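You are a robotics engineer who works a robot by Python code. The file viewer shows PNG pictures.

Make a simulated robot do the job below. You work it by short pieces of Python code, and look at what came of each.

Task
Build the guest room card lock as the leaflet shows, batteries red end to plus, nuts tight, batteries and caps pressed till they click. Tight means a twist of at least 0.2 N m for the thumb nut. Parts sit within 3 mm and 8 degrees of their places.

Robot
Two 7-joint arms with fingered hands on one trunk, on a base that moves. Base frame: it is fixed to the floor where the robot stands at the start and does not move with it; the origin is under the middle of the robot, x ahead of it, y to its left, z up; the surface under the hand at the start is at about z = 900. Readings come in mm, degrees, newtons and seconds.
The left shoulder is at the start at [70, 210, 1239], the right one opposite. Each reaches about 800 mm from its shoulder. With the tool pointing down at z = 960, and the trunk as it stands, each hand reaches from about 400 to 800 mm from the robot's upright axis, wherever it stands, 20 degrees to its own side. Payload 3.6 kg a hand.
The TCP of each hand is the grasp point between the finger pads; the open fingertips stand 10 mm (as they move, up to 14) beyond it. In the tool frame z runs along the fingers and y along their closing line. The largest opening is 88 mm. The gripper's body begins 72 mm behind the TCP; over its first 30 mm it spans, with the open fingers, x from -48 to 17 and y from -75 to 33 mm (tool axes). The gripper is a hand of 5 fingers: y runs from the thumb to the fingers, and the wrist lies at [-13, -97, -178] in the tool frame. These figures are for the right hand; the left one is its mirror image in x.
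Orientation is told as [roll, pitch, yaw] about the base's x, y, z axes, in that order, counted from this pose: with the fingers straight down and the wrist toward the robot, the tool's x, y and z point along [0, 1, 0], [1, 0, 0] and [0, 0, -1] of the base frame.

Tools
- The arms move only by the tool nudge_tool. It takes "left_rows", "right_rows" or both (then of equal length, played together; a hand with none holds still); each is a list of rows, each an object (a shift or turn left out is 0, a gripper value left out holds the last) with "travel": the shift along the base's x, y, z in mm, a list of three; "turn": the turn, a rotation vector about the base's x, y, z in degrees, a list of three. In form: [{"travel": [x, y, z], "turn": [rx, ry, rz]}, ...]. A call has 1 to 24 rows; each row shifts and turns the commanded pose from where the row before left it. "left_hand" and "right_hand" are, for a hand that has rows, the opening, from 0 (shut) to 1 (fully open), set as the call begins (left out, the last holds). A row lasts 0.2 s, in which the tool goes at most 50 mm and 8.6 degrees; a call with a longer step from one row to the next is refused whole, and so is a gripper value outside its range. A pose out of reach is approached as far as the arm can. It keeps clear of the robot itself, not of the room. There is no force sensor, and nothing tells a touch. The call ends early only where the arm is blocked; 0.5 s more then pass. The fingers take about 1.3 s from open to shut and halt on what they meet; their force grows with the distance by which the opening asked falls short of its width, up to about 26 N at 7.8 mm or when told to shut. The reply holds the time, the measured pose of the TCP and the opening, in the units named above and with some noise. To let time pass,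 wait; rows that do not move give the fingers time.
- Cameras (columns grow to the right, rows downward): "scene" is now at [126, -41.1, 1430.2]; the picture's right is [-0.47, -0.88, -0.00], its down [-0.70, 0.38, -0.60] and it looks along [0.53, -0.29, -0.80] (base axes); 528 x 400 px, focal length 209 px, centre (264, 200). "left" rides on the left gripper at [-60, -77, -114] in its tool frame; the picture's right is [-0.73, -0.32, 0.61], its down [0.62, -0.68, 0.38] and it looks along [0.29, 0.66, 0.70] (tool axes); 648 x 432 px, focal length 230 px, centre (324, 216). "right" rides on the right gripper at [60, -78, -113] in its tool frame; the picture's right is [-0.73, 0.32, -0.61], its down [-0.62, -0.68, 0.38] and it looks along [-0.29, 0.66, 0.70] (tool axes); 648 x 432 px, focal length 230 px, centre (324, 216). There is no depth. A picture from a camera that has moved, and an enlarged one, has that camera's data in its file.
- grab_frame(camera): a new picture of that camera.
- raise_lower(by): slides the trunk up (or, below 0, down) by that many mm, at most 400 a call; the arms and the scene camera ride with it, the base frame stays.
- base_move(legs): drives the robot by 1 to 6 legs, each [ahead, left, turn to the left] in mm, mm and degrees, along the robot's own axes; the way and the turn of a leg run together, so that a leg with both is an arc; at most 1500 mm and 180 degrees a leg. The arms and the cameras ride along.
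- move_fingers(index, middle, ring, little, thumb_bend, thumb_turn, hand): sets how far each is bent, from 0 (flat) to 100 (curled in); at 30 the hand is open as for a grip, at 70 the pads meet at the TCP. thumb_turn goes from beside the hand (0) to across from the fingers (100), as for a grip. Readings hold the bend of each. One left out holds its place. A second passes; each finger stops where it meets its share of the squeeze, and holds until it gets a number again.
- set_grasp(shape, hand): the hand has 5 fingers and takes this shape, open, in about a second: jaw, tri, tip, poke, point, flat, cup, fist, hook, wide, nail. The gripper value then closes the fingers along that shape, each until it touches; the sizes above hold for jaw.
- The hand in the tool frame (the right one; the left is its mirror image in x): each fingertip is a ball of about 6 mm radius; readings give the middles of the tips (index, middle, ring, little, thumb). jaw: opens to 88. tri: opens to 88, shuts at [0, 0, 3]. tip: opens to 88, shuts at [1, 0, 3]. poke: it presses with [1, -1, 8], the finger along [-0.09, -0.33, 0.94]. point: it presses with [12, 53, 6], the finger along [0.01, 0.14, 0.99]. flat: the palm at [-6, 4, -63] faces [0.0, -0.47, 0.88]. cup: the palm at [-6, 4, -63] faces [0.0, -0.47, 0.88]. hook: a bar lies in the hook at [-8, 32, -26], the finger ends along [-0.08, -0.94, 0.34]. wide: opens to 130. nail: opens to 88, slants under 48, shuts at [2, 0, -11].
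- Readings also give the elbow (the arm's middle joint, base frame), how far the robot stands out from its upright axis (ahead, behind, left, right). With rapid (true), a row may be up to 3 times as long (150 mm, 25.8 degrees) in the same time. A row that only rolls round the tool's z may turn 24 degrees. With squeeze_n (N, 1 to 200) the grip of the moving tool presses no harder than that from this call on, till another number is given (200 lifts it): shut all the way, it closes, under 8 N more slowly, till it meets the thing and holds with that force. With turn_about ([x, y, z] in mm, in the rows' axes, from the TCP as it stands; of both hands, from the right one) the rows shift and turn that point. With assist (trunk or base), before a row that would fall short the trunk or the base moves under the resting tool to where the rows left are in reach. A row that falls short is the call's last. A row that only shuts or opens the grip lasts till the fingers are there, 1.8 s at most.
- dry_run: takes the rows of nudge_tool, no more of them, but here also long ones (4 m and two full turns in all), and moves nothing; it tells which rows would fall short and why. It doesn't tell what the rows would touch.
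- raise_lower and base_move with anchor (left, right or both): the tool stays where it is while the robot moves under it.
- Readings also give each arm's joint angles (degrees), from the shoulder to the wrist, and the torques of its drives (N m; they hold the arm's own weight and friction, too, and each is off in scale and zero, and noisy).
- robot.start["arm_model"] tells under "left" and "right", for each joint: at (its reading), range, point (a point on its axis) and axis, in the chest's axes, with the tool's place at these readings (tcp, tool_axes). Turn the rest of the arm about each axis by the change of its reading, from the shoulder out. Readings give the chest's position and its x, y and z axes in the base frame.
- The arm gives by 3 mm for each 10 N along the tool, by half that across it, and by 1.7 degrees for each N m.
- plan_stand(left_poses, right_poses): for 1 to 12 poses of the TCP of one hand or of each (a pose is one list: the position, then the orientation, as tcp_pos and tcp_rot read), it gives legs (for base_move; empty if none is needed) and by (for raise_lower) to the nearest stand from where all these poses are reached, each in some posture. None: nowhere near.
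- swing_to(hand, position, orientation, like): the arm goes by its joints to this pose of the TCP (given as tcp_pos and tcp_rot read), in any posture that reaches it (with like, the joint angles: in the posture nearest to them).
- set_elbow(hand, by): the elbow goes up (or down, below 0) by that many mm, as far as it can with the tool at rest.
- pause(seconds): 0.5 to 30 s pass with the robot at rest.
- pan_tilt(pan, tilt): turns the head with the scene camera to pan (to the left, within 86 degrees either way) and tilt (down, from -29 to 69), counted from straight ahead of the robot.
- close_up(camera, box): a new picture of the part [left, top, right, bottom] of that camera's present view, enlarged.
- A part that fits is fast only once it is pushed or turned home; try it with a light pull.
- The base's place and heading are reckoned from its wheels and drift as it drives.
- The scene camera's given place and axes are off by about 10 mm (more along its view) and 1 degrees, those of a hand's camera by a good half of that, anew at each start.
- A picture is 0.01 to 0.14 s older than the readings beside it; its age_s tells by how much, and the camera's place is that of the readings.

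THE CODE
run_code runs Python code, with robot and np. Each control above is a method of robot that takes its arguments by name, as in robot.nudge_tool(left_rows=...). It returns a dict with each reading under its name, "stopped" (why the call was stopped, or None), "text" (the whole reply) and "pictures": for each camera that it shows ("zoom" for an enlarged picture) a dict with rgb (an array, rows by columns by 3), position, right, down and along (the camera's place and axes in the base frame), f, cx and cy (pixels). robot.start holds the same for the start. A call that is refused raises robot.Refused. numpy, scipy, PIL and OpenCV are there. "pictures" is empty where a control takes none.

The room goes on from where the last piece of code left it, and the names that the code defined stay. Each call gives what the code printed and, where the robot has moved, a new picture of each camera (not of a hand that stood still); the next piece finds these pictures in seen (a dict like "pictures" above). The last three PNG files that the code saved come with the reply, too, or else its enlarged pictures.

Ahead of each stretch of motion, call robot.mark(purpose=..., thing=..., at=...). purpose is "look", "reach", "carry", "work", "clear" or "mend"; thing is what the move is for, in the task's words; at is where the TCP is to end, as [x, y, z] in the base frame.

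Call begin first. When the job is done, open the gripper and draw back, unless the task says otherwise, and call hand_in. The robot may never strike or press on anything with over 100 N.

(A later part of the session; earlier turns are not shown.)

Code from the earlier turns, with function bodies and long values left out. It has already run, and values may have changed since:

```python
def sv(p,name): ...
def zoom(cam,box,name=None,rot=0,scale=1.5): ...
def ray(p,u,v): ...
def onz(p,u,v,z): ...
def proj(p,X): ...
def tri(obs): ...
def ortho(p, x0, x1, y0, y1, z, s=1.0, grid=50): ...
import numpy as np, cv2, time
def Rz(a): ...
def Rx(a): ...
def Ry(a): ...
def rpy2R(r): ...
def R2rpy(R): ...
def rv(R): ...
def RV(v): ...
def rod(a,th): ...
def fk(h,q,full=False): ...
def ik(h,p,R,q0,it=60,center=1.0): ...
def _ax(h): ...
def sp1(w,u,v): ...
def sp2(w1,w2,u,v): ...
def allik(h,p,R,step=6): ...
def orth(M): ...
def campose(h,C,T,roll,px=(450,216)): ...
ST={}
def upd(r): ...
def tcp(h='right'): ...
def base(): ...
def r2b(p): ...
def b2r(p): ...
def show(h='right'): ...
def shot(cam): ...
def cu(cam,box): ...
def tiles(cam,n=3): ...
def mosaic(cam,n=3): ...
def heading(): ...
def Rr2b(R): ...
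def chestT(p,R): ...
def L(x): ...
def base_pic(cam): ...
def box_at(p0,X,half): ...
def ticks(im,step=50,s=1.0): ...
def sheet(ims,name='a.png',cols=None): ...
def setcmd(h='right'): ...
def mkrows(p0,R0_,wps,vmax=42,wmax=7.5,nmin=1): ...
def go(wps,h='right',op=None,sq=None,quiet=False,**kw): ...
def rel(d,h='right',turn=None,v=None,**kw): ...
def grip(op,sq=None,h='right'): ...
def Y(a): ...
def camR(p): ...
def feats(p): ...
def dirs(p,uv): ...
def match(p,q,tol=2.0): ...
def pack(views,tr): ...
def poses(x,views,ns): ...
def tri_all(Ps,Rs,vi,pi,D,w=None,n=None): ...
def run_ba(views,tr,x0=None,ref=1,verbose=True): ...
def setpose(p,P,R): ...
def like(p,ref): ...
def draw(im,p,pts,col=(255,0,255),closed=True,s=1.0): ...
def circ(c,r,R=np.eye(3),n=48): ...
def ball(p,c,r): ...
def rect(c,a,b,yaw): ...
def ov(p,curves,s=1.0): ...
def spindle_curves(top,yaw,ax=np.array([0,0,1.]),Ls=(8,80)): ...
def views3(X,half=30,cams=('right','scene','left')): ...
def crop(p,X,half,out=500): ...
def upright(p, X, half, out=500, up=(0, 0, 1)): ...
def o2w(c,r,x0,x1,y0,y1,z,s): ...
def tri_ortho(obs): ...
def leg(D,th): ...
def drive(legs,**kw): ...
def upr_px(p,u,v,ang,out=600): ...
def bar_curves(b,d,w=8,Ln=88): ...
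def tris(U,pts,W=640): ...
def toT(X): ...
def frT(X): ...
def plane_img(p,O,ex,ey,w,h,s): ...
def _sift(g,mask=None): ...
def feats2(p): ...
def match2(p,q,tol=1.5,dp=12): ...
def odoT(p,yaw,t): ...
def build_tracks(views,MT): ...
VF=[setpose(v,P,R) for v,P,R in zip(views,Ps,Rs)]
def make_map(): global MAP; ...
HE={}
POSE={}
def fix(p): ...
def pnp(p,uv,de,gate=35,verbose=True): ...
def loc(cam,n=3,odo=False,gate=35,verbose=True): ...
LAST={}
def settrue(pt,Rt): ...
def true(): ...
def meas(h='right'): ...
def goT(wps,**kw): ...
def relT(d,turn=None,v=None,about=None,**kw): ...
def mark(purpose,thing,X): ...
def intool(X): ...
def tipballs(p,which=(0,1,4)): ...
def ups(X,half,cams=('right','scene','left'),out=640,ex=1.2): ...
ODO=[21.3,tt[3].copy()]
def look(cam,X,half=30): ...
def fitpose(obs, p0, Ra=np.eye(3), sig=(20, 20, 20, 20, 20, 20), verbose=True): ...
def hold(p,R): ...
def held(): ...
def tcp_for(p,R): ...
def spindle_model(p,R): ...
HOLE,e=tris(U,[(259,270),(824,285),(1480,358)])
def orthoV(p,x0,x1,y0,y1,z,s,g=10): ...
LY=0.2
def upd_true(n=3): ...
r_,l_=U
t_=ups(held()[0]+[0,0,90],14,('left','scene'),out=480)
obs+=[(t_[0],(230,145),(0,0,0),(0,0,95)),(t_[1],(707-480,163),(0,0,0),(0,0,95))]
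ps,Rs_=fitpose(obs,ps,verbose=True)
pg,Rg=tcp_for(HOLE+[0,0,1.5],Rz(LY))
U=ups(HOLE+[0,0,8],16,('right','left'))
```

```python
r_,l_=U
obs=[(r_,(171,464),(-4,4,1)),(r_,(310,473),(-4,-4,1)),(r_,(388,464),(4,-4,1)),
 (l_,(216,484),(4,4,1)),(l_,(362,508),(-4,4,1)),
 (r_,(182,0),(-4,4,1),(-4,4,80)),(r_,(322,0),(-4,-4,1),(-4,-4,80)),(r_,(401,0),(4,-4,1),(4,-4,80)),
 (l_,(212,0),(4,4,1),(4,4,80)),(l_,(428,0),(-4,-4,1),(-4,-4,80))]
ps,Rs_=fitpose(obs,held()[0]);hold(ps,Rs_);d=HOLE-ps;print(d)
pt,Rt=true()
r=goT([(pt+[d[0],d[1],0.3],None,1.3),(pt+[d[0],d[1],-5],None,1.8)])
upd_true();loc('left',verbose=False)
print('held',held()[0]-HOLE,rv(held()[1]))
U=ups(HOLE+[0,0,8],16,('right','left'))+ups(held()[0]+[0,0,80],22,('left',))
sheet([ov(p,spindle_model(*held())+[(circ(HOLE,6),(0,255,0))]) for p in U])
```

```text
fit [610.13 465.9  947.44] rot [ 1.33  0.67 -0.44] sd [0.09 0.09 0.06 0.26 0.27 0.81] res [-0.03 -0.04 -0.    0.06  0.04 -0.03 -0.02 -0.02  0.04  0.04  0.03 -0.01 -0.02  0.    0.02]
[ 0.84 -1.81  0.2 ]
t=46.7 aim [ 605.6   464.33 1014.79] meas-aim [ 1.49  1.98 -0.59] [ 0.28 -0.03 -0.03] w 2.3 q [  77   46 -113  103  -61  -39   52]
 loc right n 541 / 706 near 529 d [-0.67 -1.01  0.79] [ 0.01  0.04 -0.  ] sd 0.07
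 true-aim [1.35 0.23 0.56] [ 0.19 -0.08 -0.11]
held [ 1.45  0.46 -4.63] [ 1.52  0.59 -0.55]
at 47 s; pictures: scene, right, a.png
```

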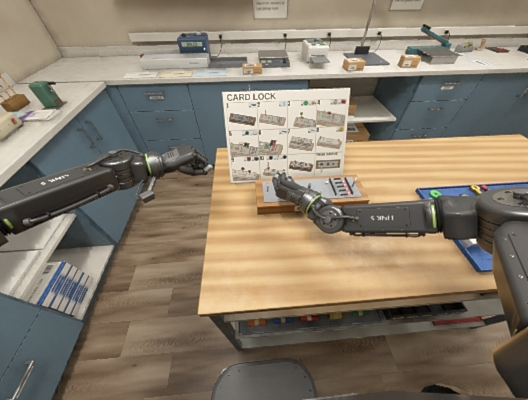

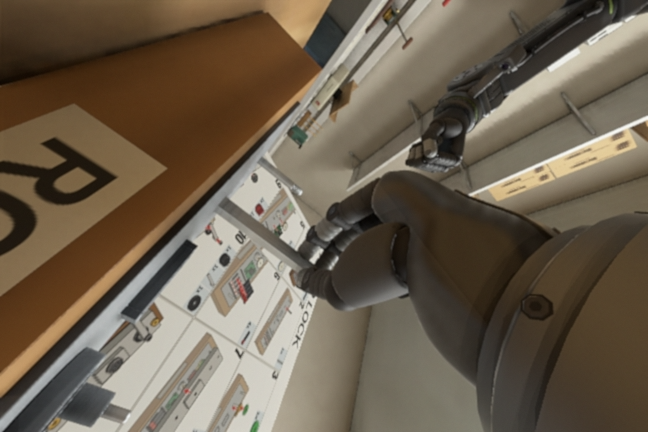

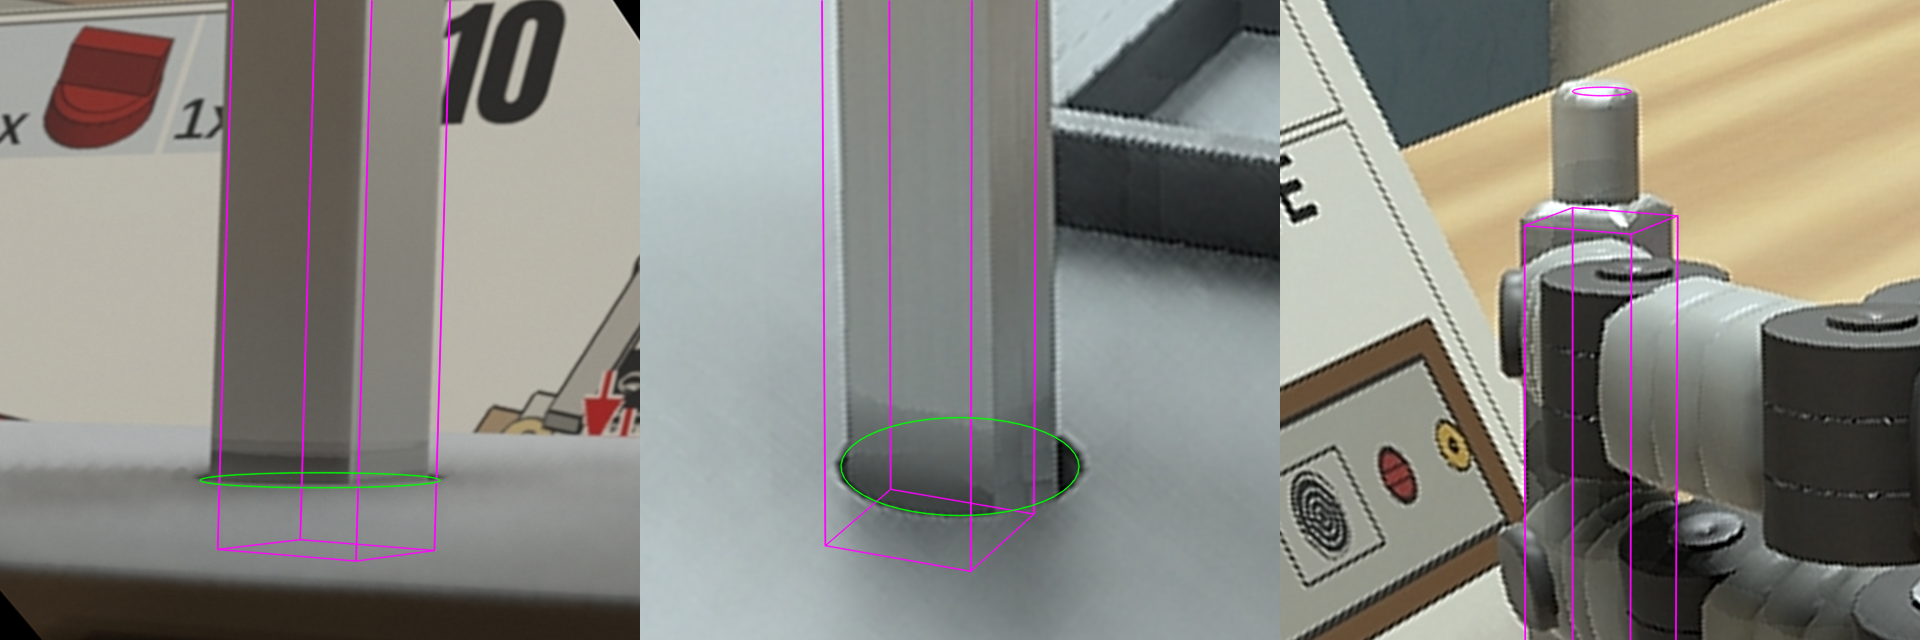

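```python
pt,Rt=true()
r=goT([(pt+[-1.7,1.4,-3],None,2),(pt+[-1.7,1.4,-13],None,3.5)])
loc('left',verbose=False);upd_true()
U=ups(HOLE+[0,0,42],45,('right','left'))+ups(HOLE+[0,0,70],22,('left',))
vs=lambda dep:spindle_model(HOLE-[0,0,dep],Rz(LY))
print(held()[0]-HOLE)
sheet([ov(p,vs(17.6)) for p in U])
```

```text
t=48.0 aim [ 605.24  465.96 1002.34] meas-aim [-0.21  1.81 -0.44] [ 0.1   0.05 -0.02] w 2.3 q [  75   45 -113  102  -63  -40   53]
 loc right n 452 / 605 near 448 d [-0.22 -1.    1.12] [ 0.    0.04 -0.05] sd 0.09
 true-aim [ 0.69 -0.15 -0.52] [-0.02 -0.04 -0.02]
[  0.48   1.68 -18.15]
at 48 s; pictures: scene, right, a.png
```

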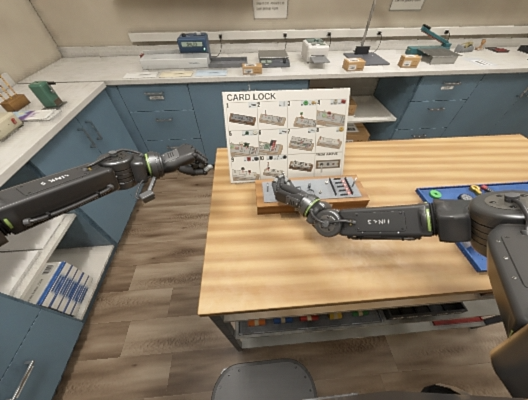

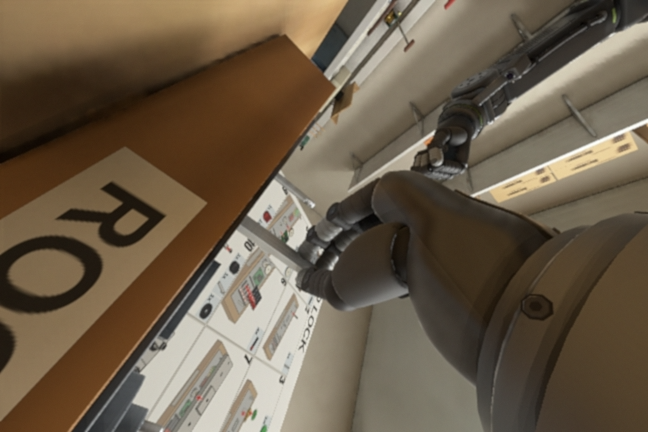

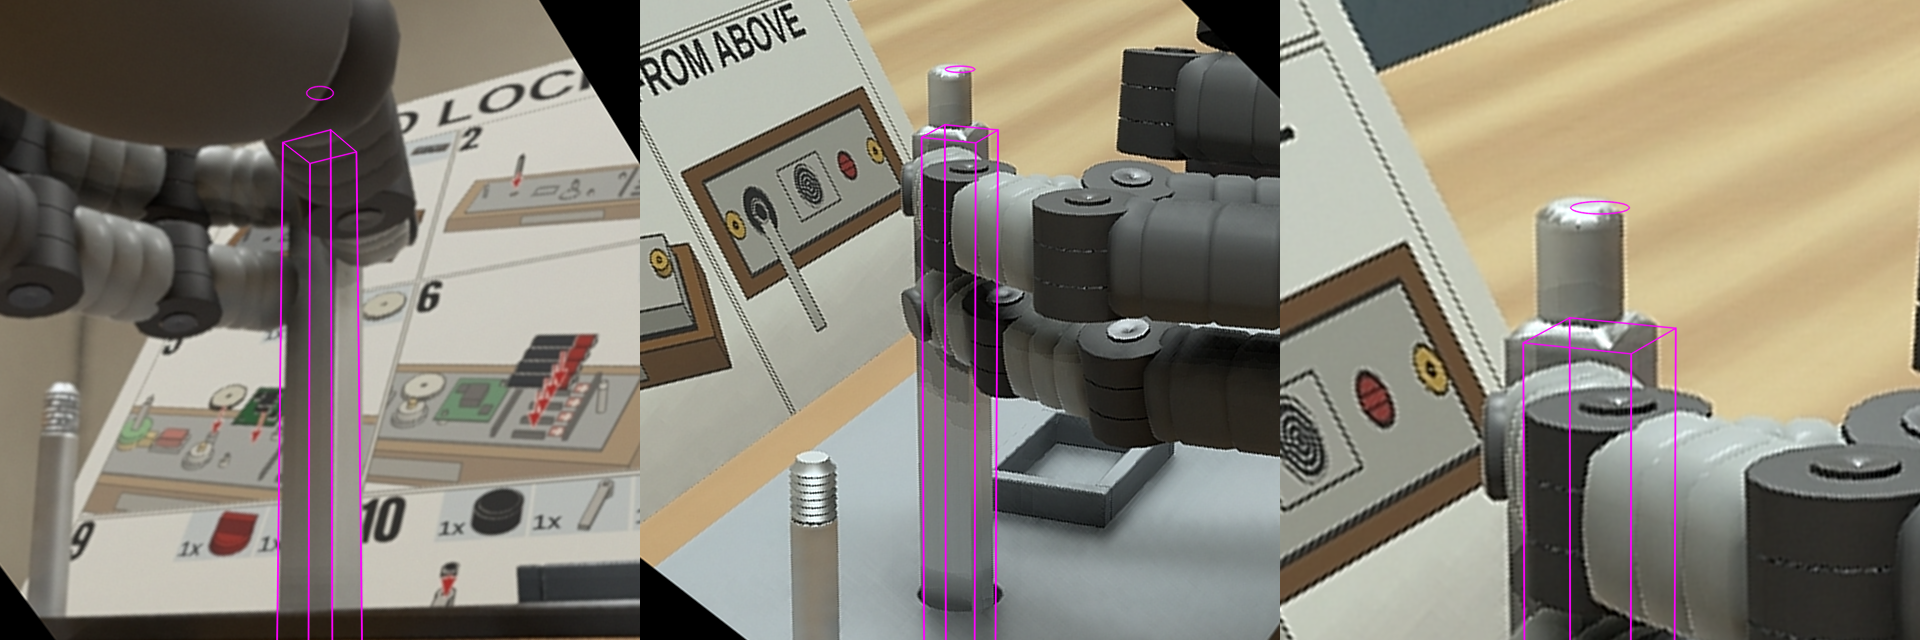

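```python
mark('clear','spindle',[540,440,1080])
grip(0.3)
pt,Rt=true()
r=goT([(pt+[-35,0,8],None,20),(pt+[-60,-25,75],None,35)])
loc('left',verbose=False);upd_true();loc('scene',verbose=False)
U=ups(HOLE+[0,0,68],16)
sheet([ov(p,vs(20)) for p in U])
```

```text
grip w 27.5 tips [[7.3, 19.5, 3.5], [-6.5, 19.2, 2.8], [-21.0, -4.7, -46.8], [-30.1, -6.7, -52.0], [-0.5, -20.2, 1.4]] err [ 0.9  2.4 -0.9]
t=51.4 aim [ 545.93  440.82 1076.82] meas-aim [-1.89 -0.28 -1.32] [0.02 0.18 0.  ] w 27.5 q [  84   60 -114  124  -51  -39   39]
 loc right n 880 / 1105 near 859 d [ 0.95 -0.77  1.2 ] [ 0.03  0.01 -0.11] sd 0.08
 true-aim [-1.26 -1.45 -1.45] [-0.03  0.14 -0.01]
at 51 s; pictures: scene, right, a.png
```

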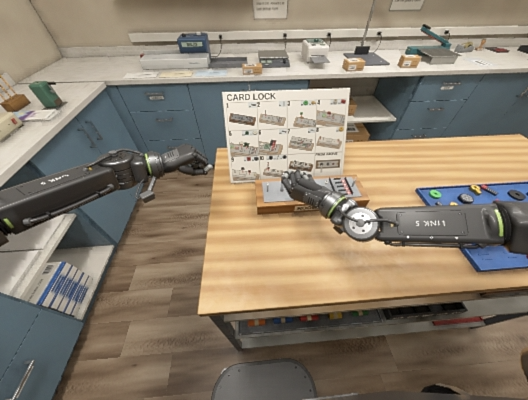

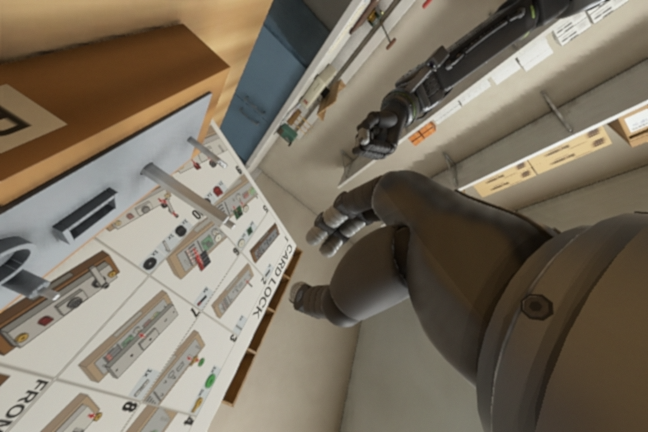

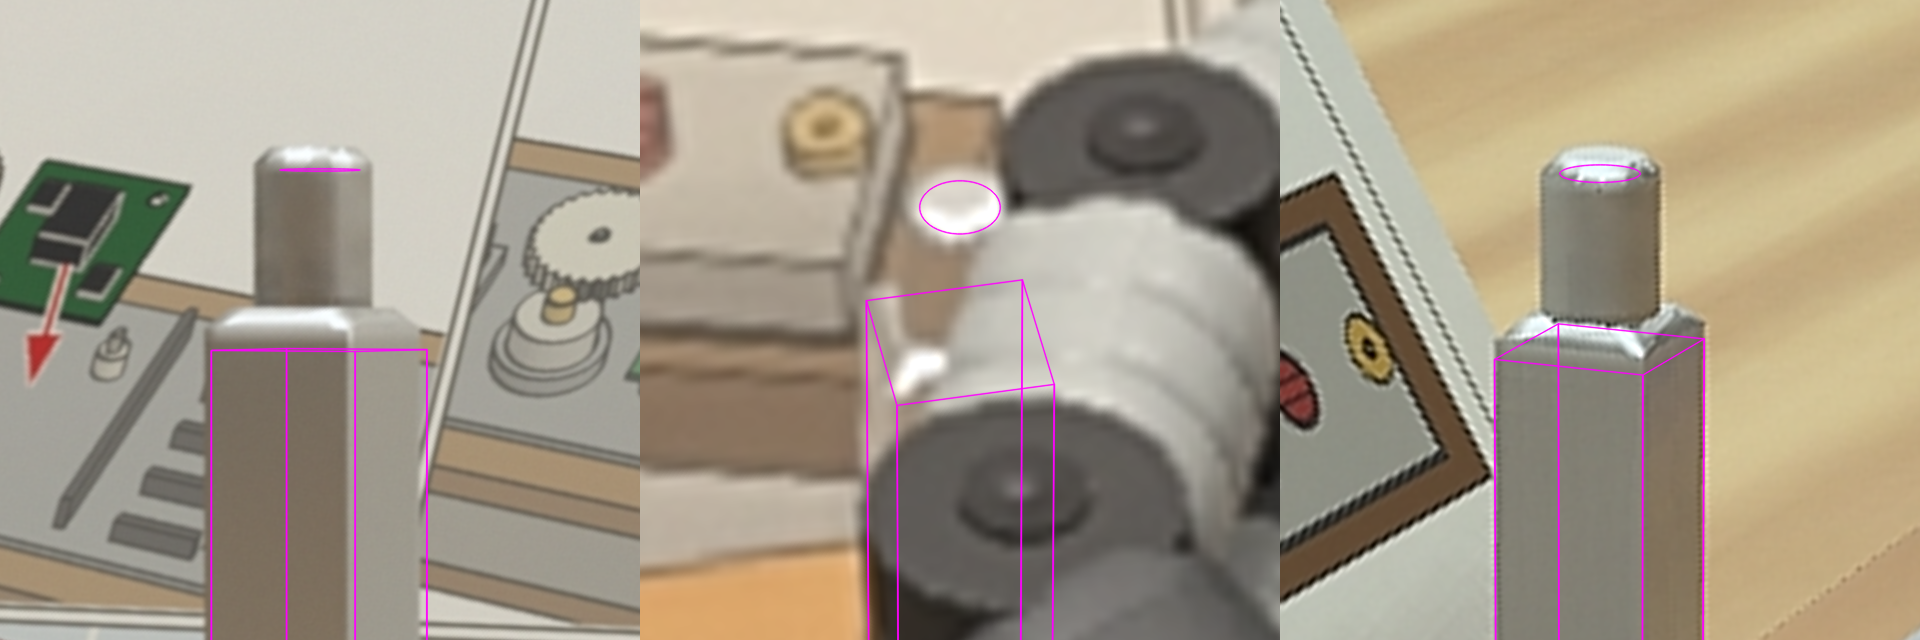

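```python
SPTOP=np.array([611.0,464.3,1024.2])
LOCKV=[LAST['right'],LAST['left'],LAST['scene']]
print([(i,v['k'],v['cam']) for i,v in enumerate(VF)])
c0=toT([522,-381,912]);print(c0)
ids=[4,7,6,2,12,10]
U=[upright(VF[i],c0,35,600) for i in ids];sheet(U,cols=3)
```

```text
[(0, 0, 'scene'), (1, 0, 'left'), (2, 0, 'right'), (3, 1, 'scene'), (4, 1, 'left'), (5, 1, 'right'), (6, 2, 'left'), (7, 3, 'right'), (8, 4, 'right'), (9, 4, 'scene'), (10, 5, 'scene'), (11, 5, 'left'), (12, 5, 'right'), (13, 6, 'right'), (14, 7, 'right'), (15, 7, 'left'), (16, 8, 'scene'), (17, 8, 'right'), (18, 8, 'left')]
[ 598.24 -216.58  912.  ]
at 51 s; pictures: a.png
```

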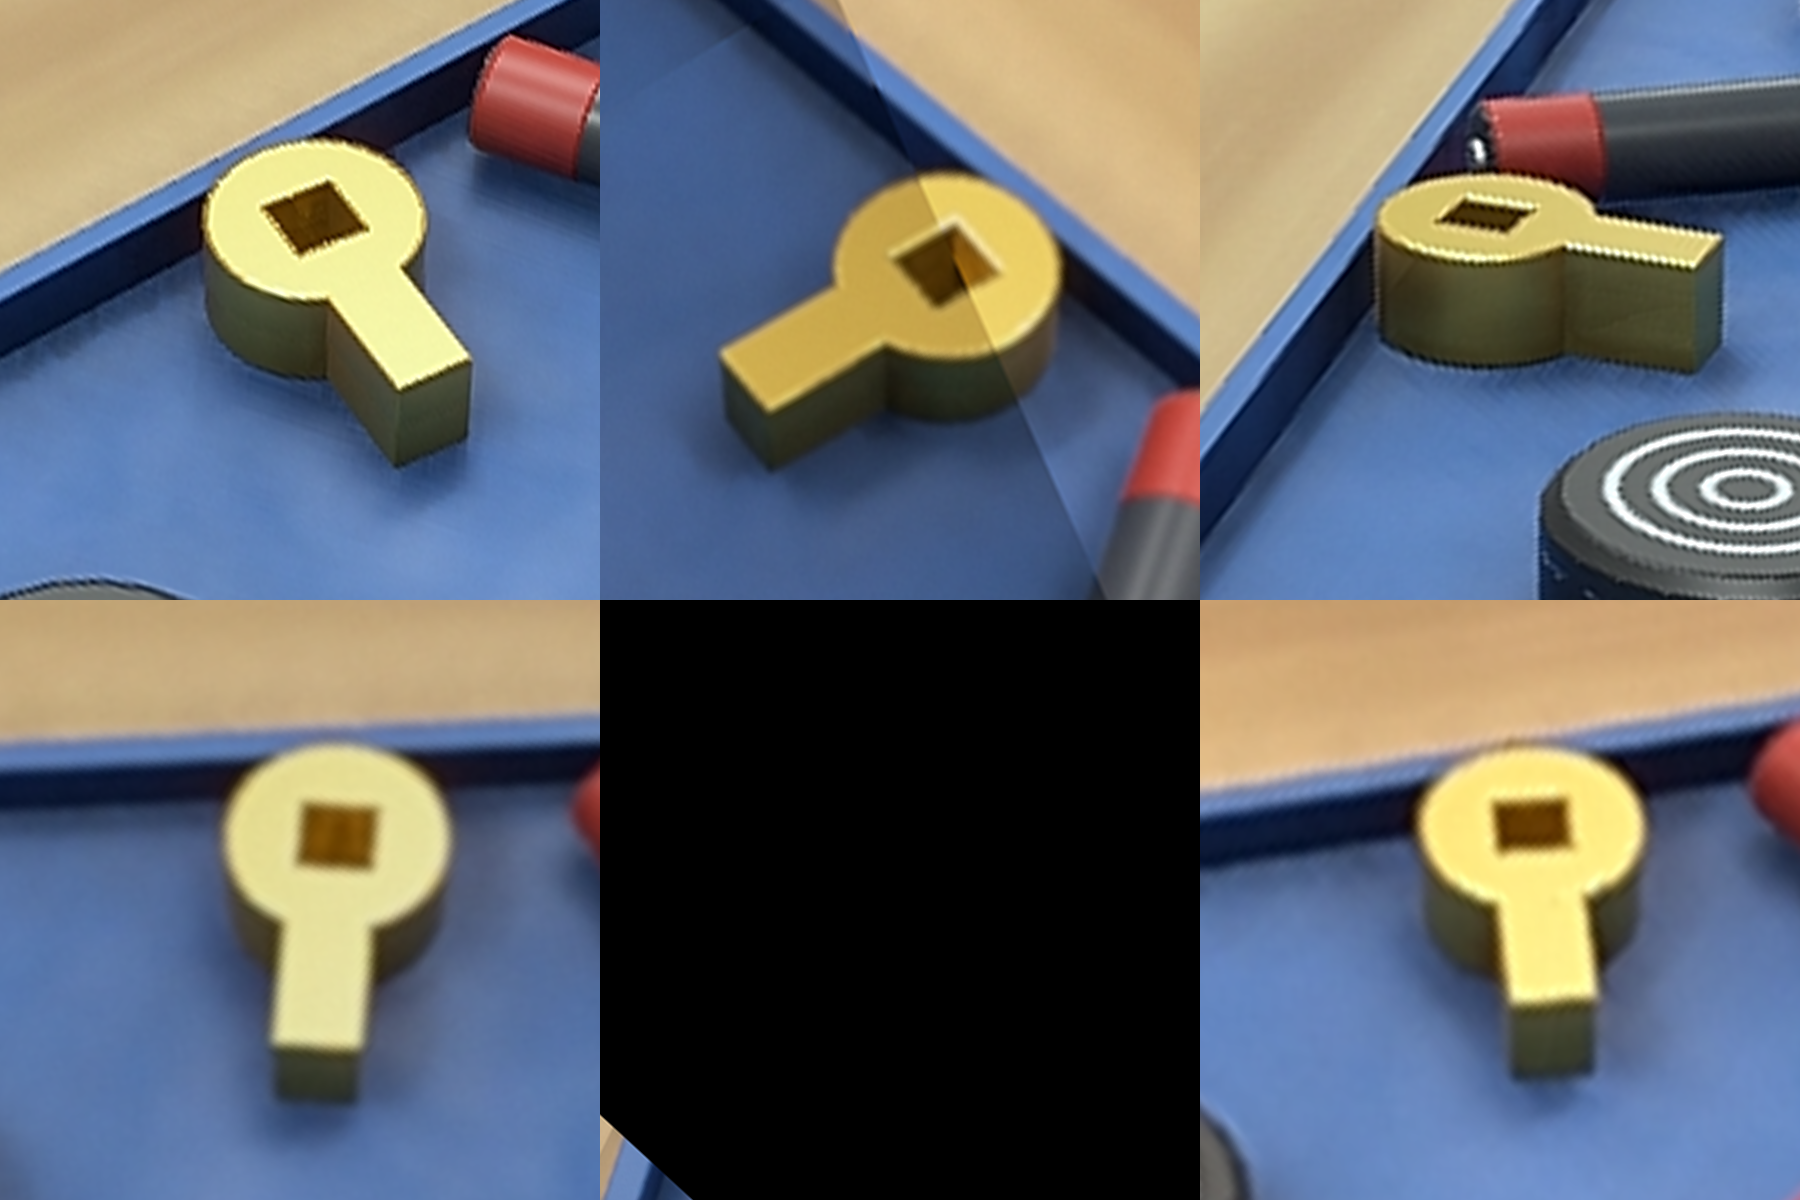

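```python
def trg(U,pts,W=600,cols=3):
    obs=[]
    for u,v in pts:
        c,r=int(u//W),int(v//W);obs.append((U[r*cols+c],u-c*W,v-r*W))
    X,e=tri(obs);return X.round(2),max(e)
for nm,pts in [('hole',[(315,217),(945,265),(1487,215),(337,835)]),('noseL',[(399,390),(722,354),(1697,264),(272,1046)]),('noseR',[(471,360),(770,412),(1723,237),(362,1046)]),('botL',[(397,467),(724,412),(1694,372)]),
   ('h1',[(262,206),(952,222),(1437,220),(303,803)]),('h2',[(332,180),(1001,270),(1466,199),(379,805)]),('h3',[(367,229),(938,308),(1537,208),(374,868)])]:
    print(nm,*trg(U,pts))
sheet([ortho(VF[2],330,660,-500,30,917,3.6,20)],'a.png')
```

```text
hole [ 601.13 -221.02  920.75] 0.21
noseL [ 574.19 -212.47  920.44] 0.41
noseR [ 573.24 -222.1   920.2 ] 0.3
botL [ 574.29 -212.18  907.53] 0.39
h1 [ 605.96 -217.2   920.94] 0.27
h2 [ 605.05 -226.11  920.65] 0.36
h3 [ 596.25 -224.89  920.67] 0.39
at 51 s; pictures: a.png
```

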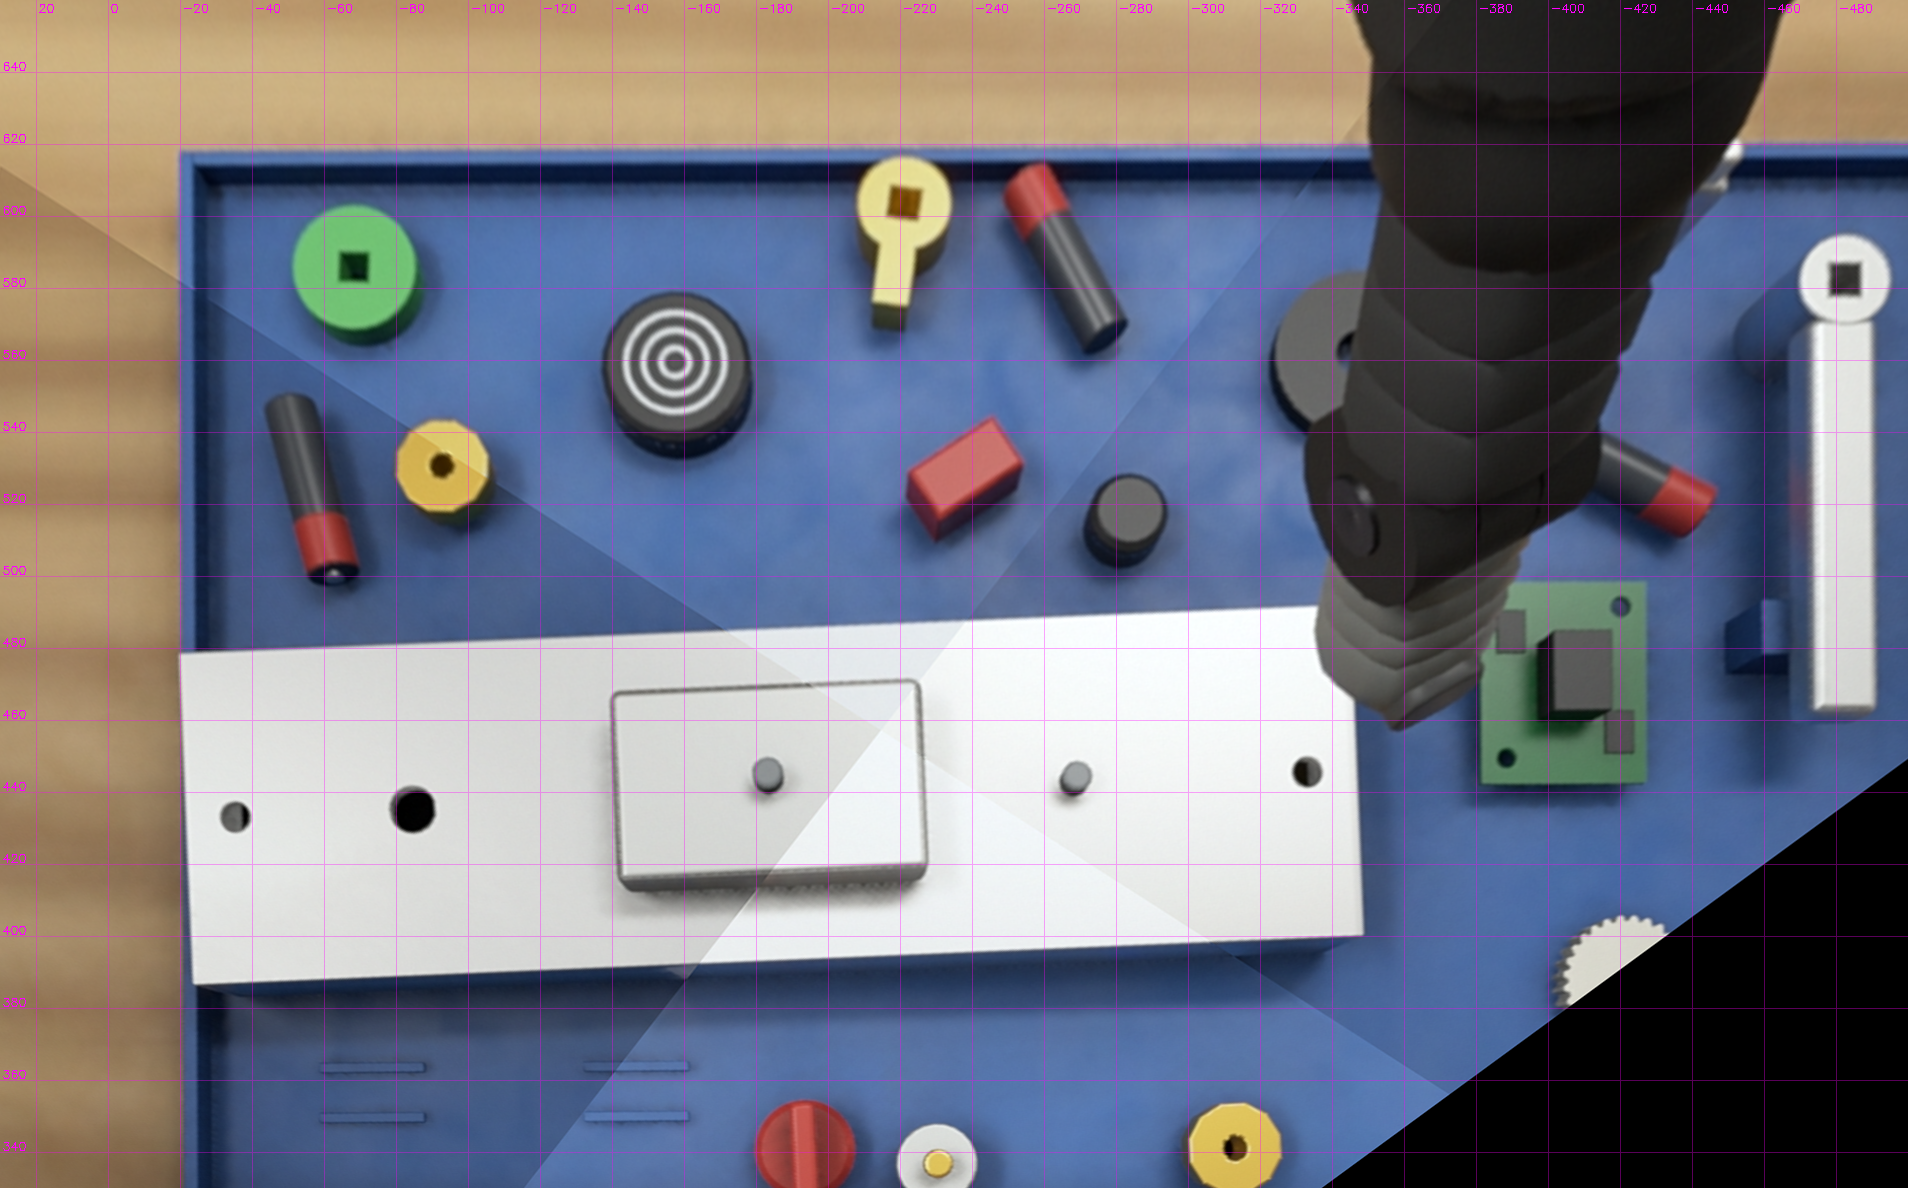

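```python
src=r'''
def margin(stand,X,R,zc=1239):
    Q=Rz(-stand[2]);p=Q@(np.array(X,float)-[stand[0],stand[1],0])-[2,0,zc]
    s=allik('right',p,Q@R,8);s=s[(s[:,5]<0)&(s[:,2]<20)]
    return (int(s[:,7].max()),s[s[:,7].argmax()][:7].round(0).astype(int).tolist()) if len(s) else (-1,None)
def standT():
    b=base();p=Rz(ODO[0])@[b[0],b[1],0]+ODO[1];return np.array([p[0],p[1],b[2]+ODO[0]])
def drive_to(*targets,relocate=True):
    s=standT();legs=[]
    for t in targets:
        D=Rz(-s[2])@[t[0]-s[0],t[1]-s[1],0];legs.append(leg(D,t[2]-s[2]));s=np.array(t,float)
    r=upd(robot.base_move(legs=legs));setcmd('right');setcmd('left');POSE.clear()
    if relocate: loc('scene',2,odo=True)
    settrue(*meas());print('stand',standT(),'t',ST['clock'],'tcp',true()[0]);return r
'''
exec(src); open('lib0.py','a').write(src)
print(standT())
CAM0=np.array([601.1,-221.0,920.6]);CAMYAW=172.3
for st in [(0,150,0),(0,230,0),(0,280,0),(-15,200,20),(-15,260,20),(-20,200,35),(-20,280,35)]:
    print(st,margin(st,CAM0+[0,0,-2],Y(-97.7)),margin(st,CAM0+[0,0,70],Y(-97.7)))
```

```text
[ -5.85 559.68   0.98]
(0, 150, 0) (3, [94, 27, -136, 56, 88, -78, 129]) (1, [107, 27, -144, 63, 96, -80, 128])
(0, 230, 0) (7, [92, 32, -136, 48, 87, -74, 119]) (3, [105, 33, -144, 56, 93, -76, 118])
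(0, 280, 0) (10, [89, 33, -136, 38, 90, -70, 110]) (4, [100, 37, -136, 48, 87, -77, 110])
(-15, 200, 20) (3, [100, 65, -136, 70, 75, -78, 129]) (14, [-52, 131, 0, 76, 101, -65, 126])
(-15, 260, 20) (8, [98, 68, -136, 62, 76, -73, 120]) (13, [-52, 125, 0, 68, 100, -64, 118])
(-20, 200, 35) (19, [-46, 119, -24, 77, 103, -51, 130]) (13, [-40, 133, -40, 82, 123, -44, 119])
(-20, 280, 35) (25, [-41, 107, -24, 63, 98, -53, 116]) (18, [-47, 128, -48, 69, 141, -39, 98])
at 51 s; pictures: none, as the robot has not moved
```

```python
Rpick=Ry(-12)@Y(-92);Rplace=Rz(97.9)@Rpick
for st in [(0,150,0),(0,200,0),(0,250,0),(0,300,0)]:
    print(st,margin(st,CAM0+[0,0,-2],Rpick),margin(st,CAM0+[0,0,50],Rpick))
for st in [(0,500,0),(0,570,0),(0,620,0)]:
    print(st,margin(st,SPTOP+[0,0,20],Rplace),margin(st,SPTOP-[0,0,55],Rplace))
```

```text
(0, 150, 0) (10, [98, 35, -136, 74, 72, -70, 145]) (6, [105, 37, -136, 79, 74, -75, 142])
(0, 200, 0) (11, [98, 40, -136, 71, 71, -67, 139]) (9, [105, 42, -136, 76, 72, -72, 136])
(0, 250, 0) (14, [93, 45, -128, 66, 66, -66, 131]) (11, [104, 46, -136, 71, 72, -68, 130])
(0, 300, 0) (19, [91, 47, -128, 58, 69, -61, 123]) (14, [99, 50, -128, 63, 69, -67, 121])
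(0, 500, 0) (34, [102, 26, -112, 89, 70, -47, 74]) (35, [93, 25, -112, 86, 60, -43, 78])
(0, 570, 0) (35, [102, 37, -112, 93, 72, -45, 65]) (36, [87, 37, -104, 90, 60, -44, 67])
(0, 620, 0) (35, [102, 44, -112, 94, 76, -43, 57]) (39, [87, 44, -104, 91, 64, -41, 59])
at 51 s; pictures: none, as the robot has not moved
```

```python
pl,Rl=meas('left');print(pl,np.array(ST['left_fingertips'])@Rl.T+pl)
X=np.array([590,pl[1]+50,1070])
U=ups(X,110,('right',))
sheet([ov(U[0],[np.array([[611,y,z] for y in(600,850)]) for z in(1024,1044)])])
```

```text
[ 588.49  674.34 1068.6 ] [[ 568.31  705.08 1099.37]
 [ 580.09  711.12 1099.6 ]
 [ 590.07  720.72 1102.93]
 [ 597.44  726.53 1105.9 ]
 [ 571.22  667.05 1089.87]]
at 51 s; pictures: a.png
```

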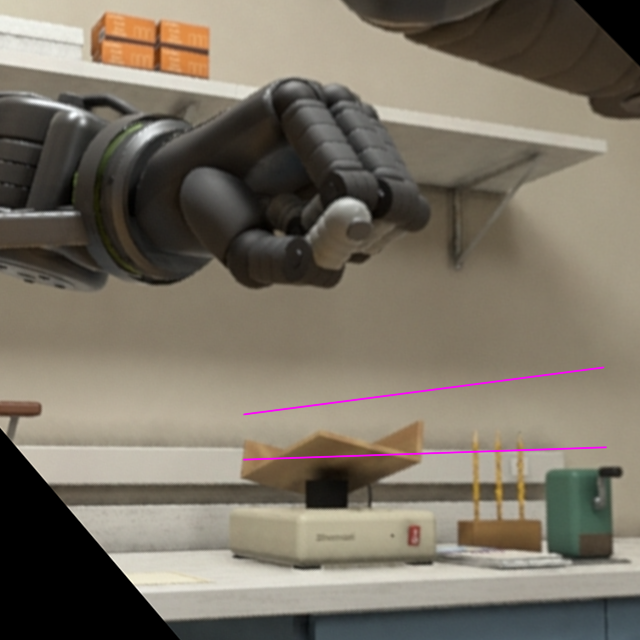

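```python
mark('reach','cam',CAM0)
r=goT([([550,140,1060],Ry(-6)@Y(-25))],wmax=8.4)
LOCKV2=[loc('scene',verbose=False)]
LOCKZ=[fix(look('scene',[611,y,950],42)) for y in(400,330,270)]+[fix(look('left',[611,y,955],42)) for y in(400,330,270)]
drive_to((0,270,0))
r=goT([(CAM0+[-2,0,42],Rpick)],op=0.39,wmax=8.4)
upd_true(2);print(ST['right_fingertips'])
def cam_model(p,R,z=(0,)):
    out=[]
    for h in z:
        out+=[circ([0,0,h],13)@R.T+p,rect([0,0,h],8.9,8.9,0)@R.T+p,rect([20,0,h],15.2,10,0)@R.T+p]
    return out
U=ups(CAM0+[0,0,15],36,('right','left'))
sheet([ov(p,cam_model(CAM0,Rz(CAMYAW))+tipballs(p)) for p in U])
```

```text
t=55.2 aim [ 550.  140. 1060.] meas-aim [-1.56  2.45 -1.4 ] [-0.02  0.05 -0.01] w 27.4 q [ 92  78 -94 106  54 -63  65]
 loc scene n 825 / 1027 near 0 d [-0.08  7.34  0.06] [ 0.01  0.   -0.15] sd 0.1
stand [  1.04 273.84  -0.48] t 57.7 tcp [ 543.76 -156.23 1059.1 ]
t=59.9 aim [ 599.1 -221.   962.6] meas-aim [-0.36  2.33  0.5 ] [-0.01  0.29  0.18] w 34.6 q [  88   52 -107   68   56  -77  122]
 loc right n 4 / 9 near 4 d [-40.53  -2.18  21.57] [  2.59 -12.03   1.92] sd 3.96
LOC WEAK
 true-aim [0. 0. 0.] [0. 0. 0.]
[[7.4, 23.2, 2.4], [-7.1, 23.0, 3.0], [-21.3, -5.6, -47.2], [-30.1, -6.7, -52.0], [0.0, -24.5, 2.4]]
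at 60 s; pictures: scene, right, left, a.png
```

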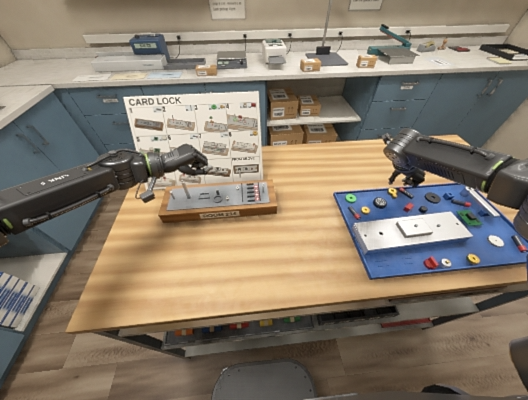

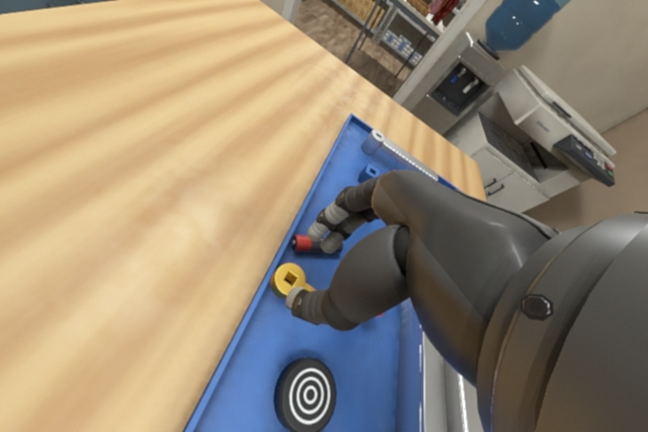

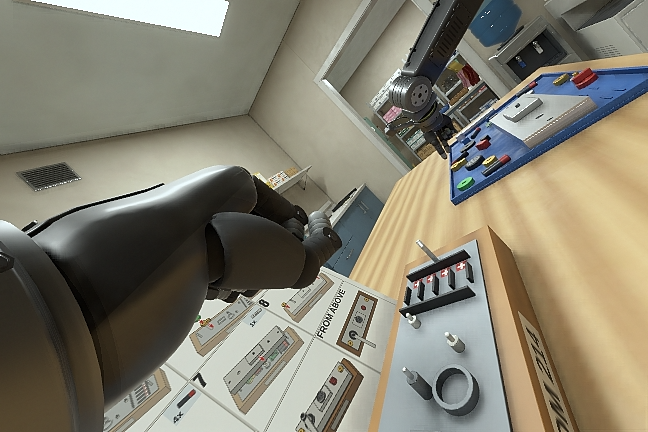

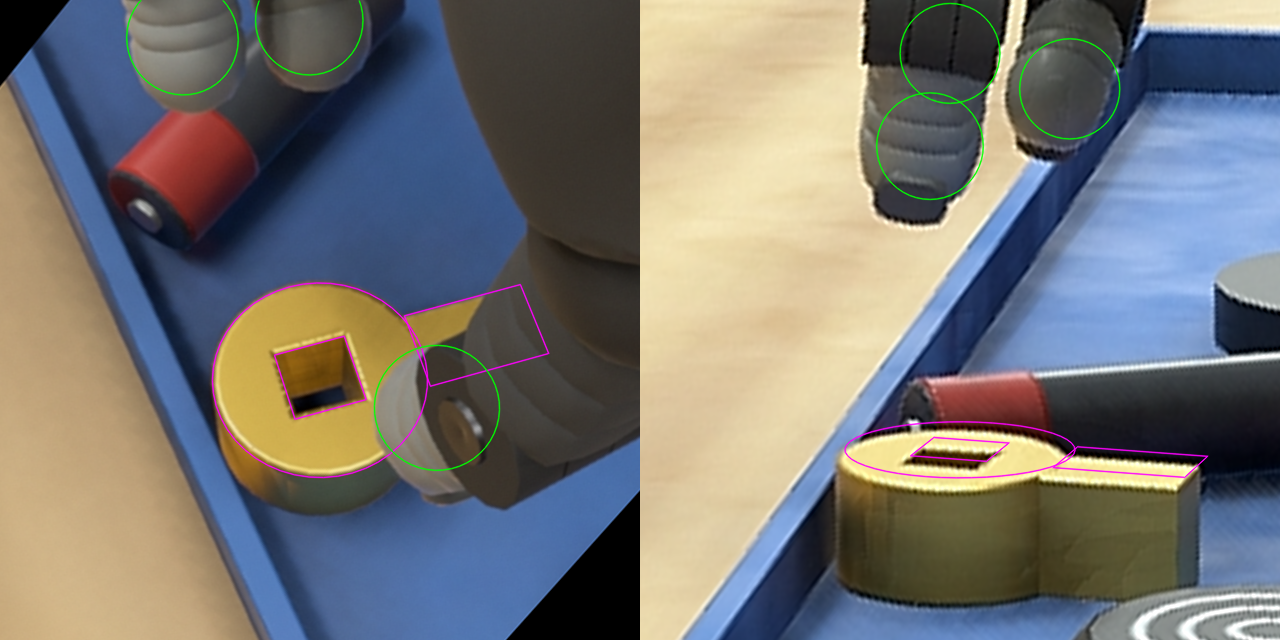

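```python
src=r'''
def camtrue(pic=None,uv=None,X=None):
    p=fix(shot('right'));P=np.array(p['position']);R=camR(p)
    if pic is not None:
        d=np.array(X)-onz(pic,uv[0],uv[1],X[2]);P=P+d;print(' shift',d)
        P0,Ra=p['raw'];POSE['right']=(tuple(np.round(P0,1))+tuple(np.round(Ra[:,2],4)),P,R)
    Rt=R@HE['right'][1].T;pt=P-Rt@HE['right'][0];a=true();settrue(pt,Rt);print(' camtrue-aim',pt-a[0],rv(Rt@a[1].T))
'''
exec(src); open('lib0.py','a').write(src)
LOCKV2.append(loc('left'));LOCKV2.append(loc('scene'))
LOCKZ+=[fix(look('left',[611,y,955],30)) for y in(375,330,270)]+[fix(look('scene',[611,y,950],42)) for y in(400,330,270)]
camtrue()
# tool point 2.8 mm along z is the middle between the ball centres
ctr=CAM0+[-0.7,0,-4.7]
pg=ctr-Rpick[:,2]*2.8+Rpick[:,1]*0.6
r=goT([(pg+[0,0,16],Rpick,15),(pg,Rpick,8)])
camtrue()
U=ups(CAM0+[0,0,3],30,('right','left'))
sheet([ov(p,cam_model(CAM0,Rz(CAMYAW))+tipballs(p)) for p in U])
```

```text
loc left n 318 / 470 near 295 d [0.44 0.2  0.43] [-0.05  0.05 -0.09] sd 0.09
 loc scene n 1331 / 1673 near 0 d [ 0.61  0.12 -0.  ] [-0.    0.02 -0.  ] sd 0.06
 camtrue-aim [0.66 2.39 0.43] [-0.12  0.4   0.05]
t=61.3 aim [ 599.8  -221.6   918.63] meas-aim [-1.71 -0.42 -0.73] [-0.12 -0.2   0.18] w 34.5 q [  85   50 -112   64   58  -70  125]
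 camtrue-aim [-1.54  1.78 -0.44] [-0.13  0.01  0.03]
at 61 s; pictures: scene, right, a.png
```

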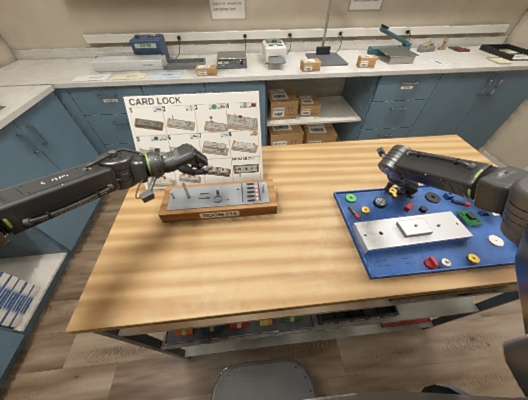

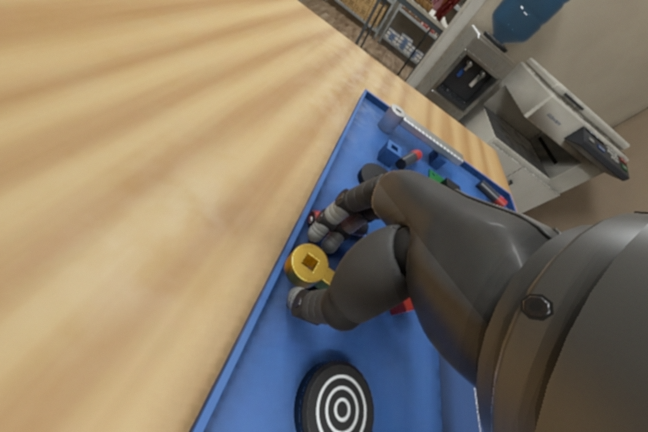

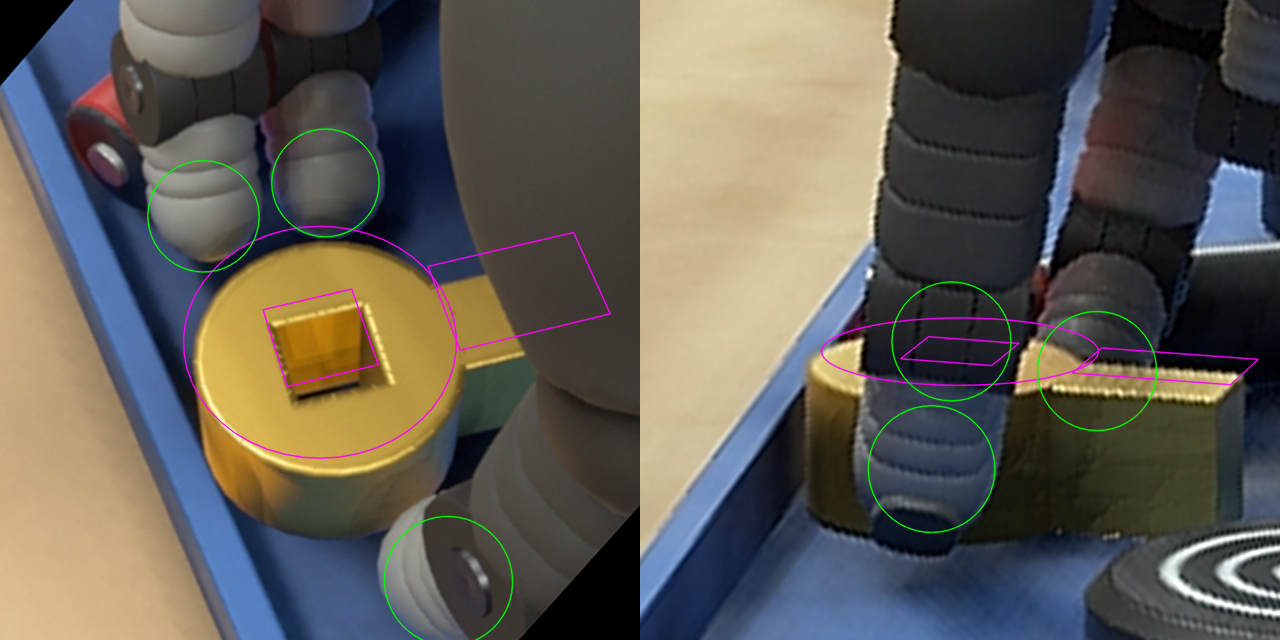

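```python
camtrue(U[0],(331,353),CAM0);print(intool(CAM0-[0,0,4.7]))
pt,Rt=true();d=pg-pt;print(d)
r=goT([(pt+[d[0],0,0],None)])
grip(0,sq=8)
robot.pause(seconds=0.5) if False else None
U=ups(CAM0+[0,0,3],30,('right','left'))
sheet([ov(p,tipballs(p)) for p in U])
```

```text
shift [ 0.25 -2.06  0.  ]
 camtrue-aim [ 0.25 -2.06  0.  ] [ 0.  0. -0.]
[ 2.03 -0.95  2.78]
[1.29 0.28 0.44]
t=61.8 aim [ 599.8  -221.88  918.19] meas-aim [-1.77 -0.27 -0.29] [ 0.   -0.21  0.15] w 34.6 q [  85   50 -112   64   58  -70  125]
grip w 20.9 tips [[7.3, 15.5, 3.2], [-8.0, 12.6, 1.8], [-20.7, -5.8, -50.6], [-29.4, -6.9, -55.8], [0.4, -18.0, 2.2]] err [-1.28  2.38  1.3 ]
at 63 s; pictures: scene, right, a.png
```

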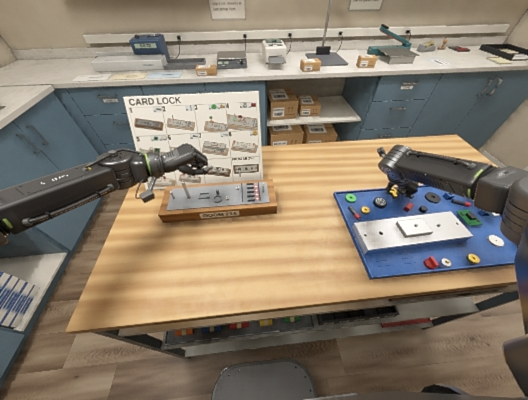

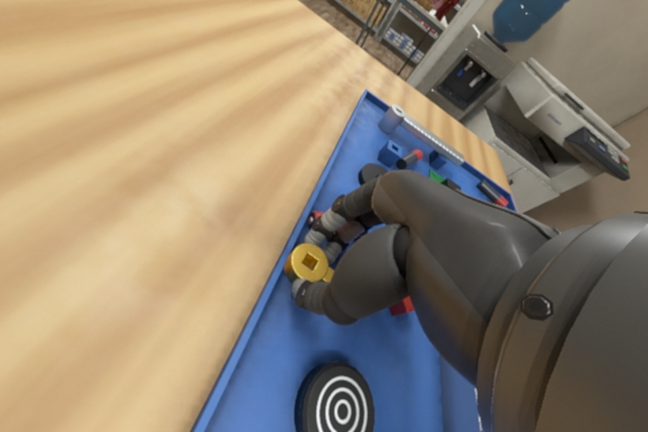

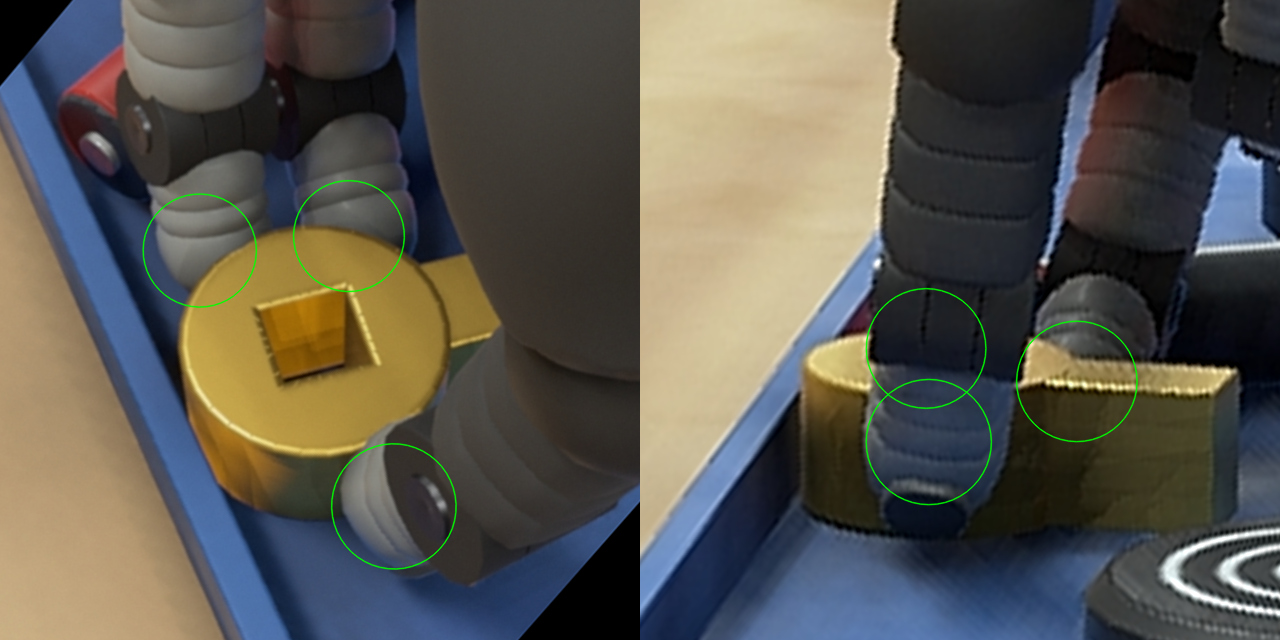

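```python
H0=cu('right',[256,228,364,300])
hold(CAM0,Rz(CAMYAW))
mark('carry','cam',SPTOP+[0,0,-40])
pt,Rt=true();s=standT()
pg,Rg=tcp_for(SPTOP+[0,0,13+30],Rz(270+LY))
r=goT([(pt+[0,0,20],None,10),(pt+[0,10,55],None,30),([600,s[1]-110,1065],Rg,42)],wmax=8.0)
H1=cu('right',[256,228,364,300]);print(ST['right_fingertips'])
sheet([H0,H1])
```

```text
t=67.7 aim [ 600.    163.94 1065.  ] meas-aim [-1.03  0.82  1.5 ] [ 0.29  0.24 -0.05] w 18.7 q [ 102   40 -107   97   72  -50   64]
[[7.3, 15.5, 3.2], [-7.3, 11.4, 3.3], [-21.2, -3.2, -55.1], [-30.7, -4.1, -58.6], [0.4, -18.0, 2.2]]
at 68 s; pictures: scene, right, a.png
```

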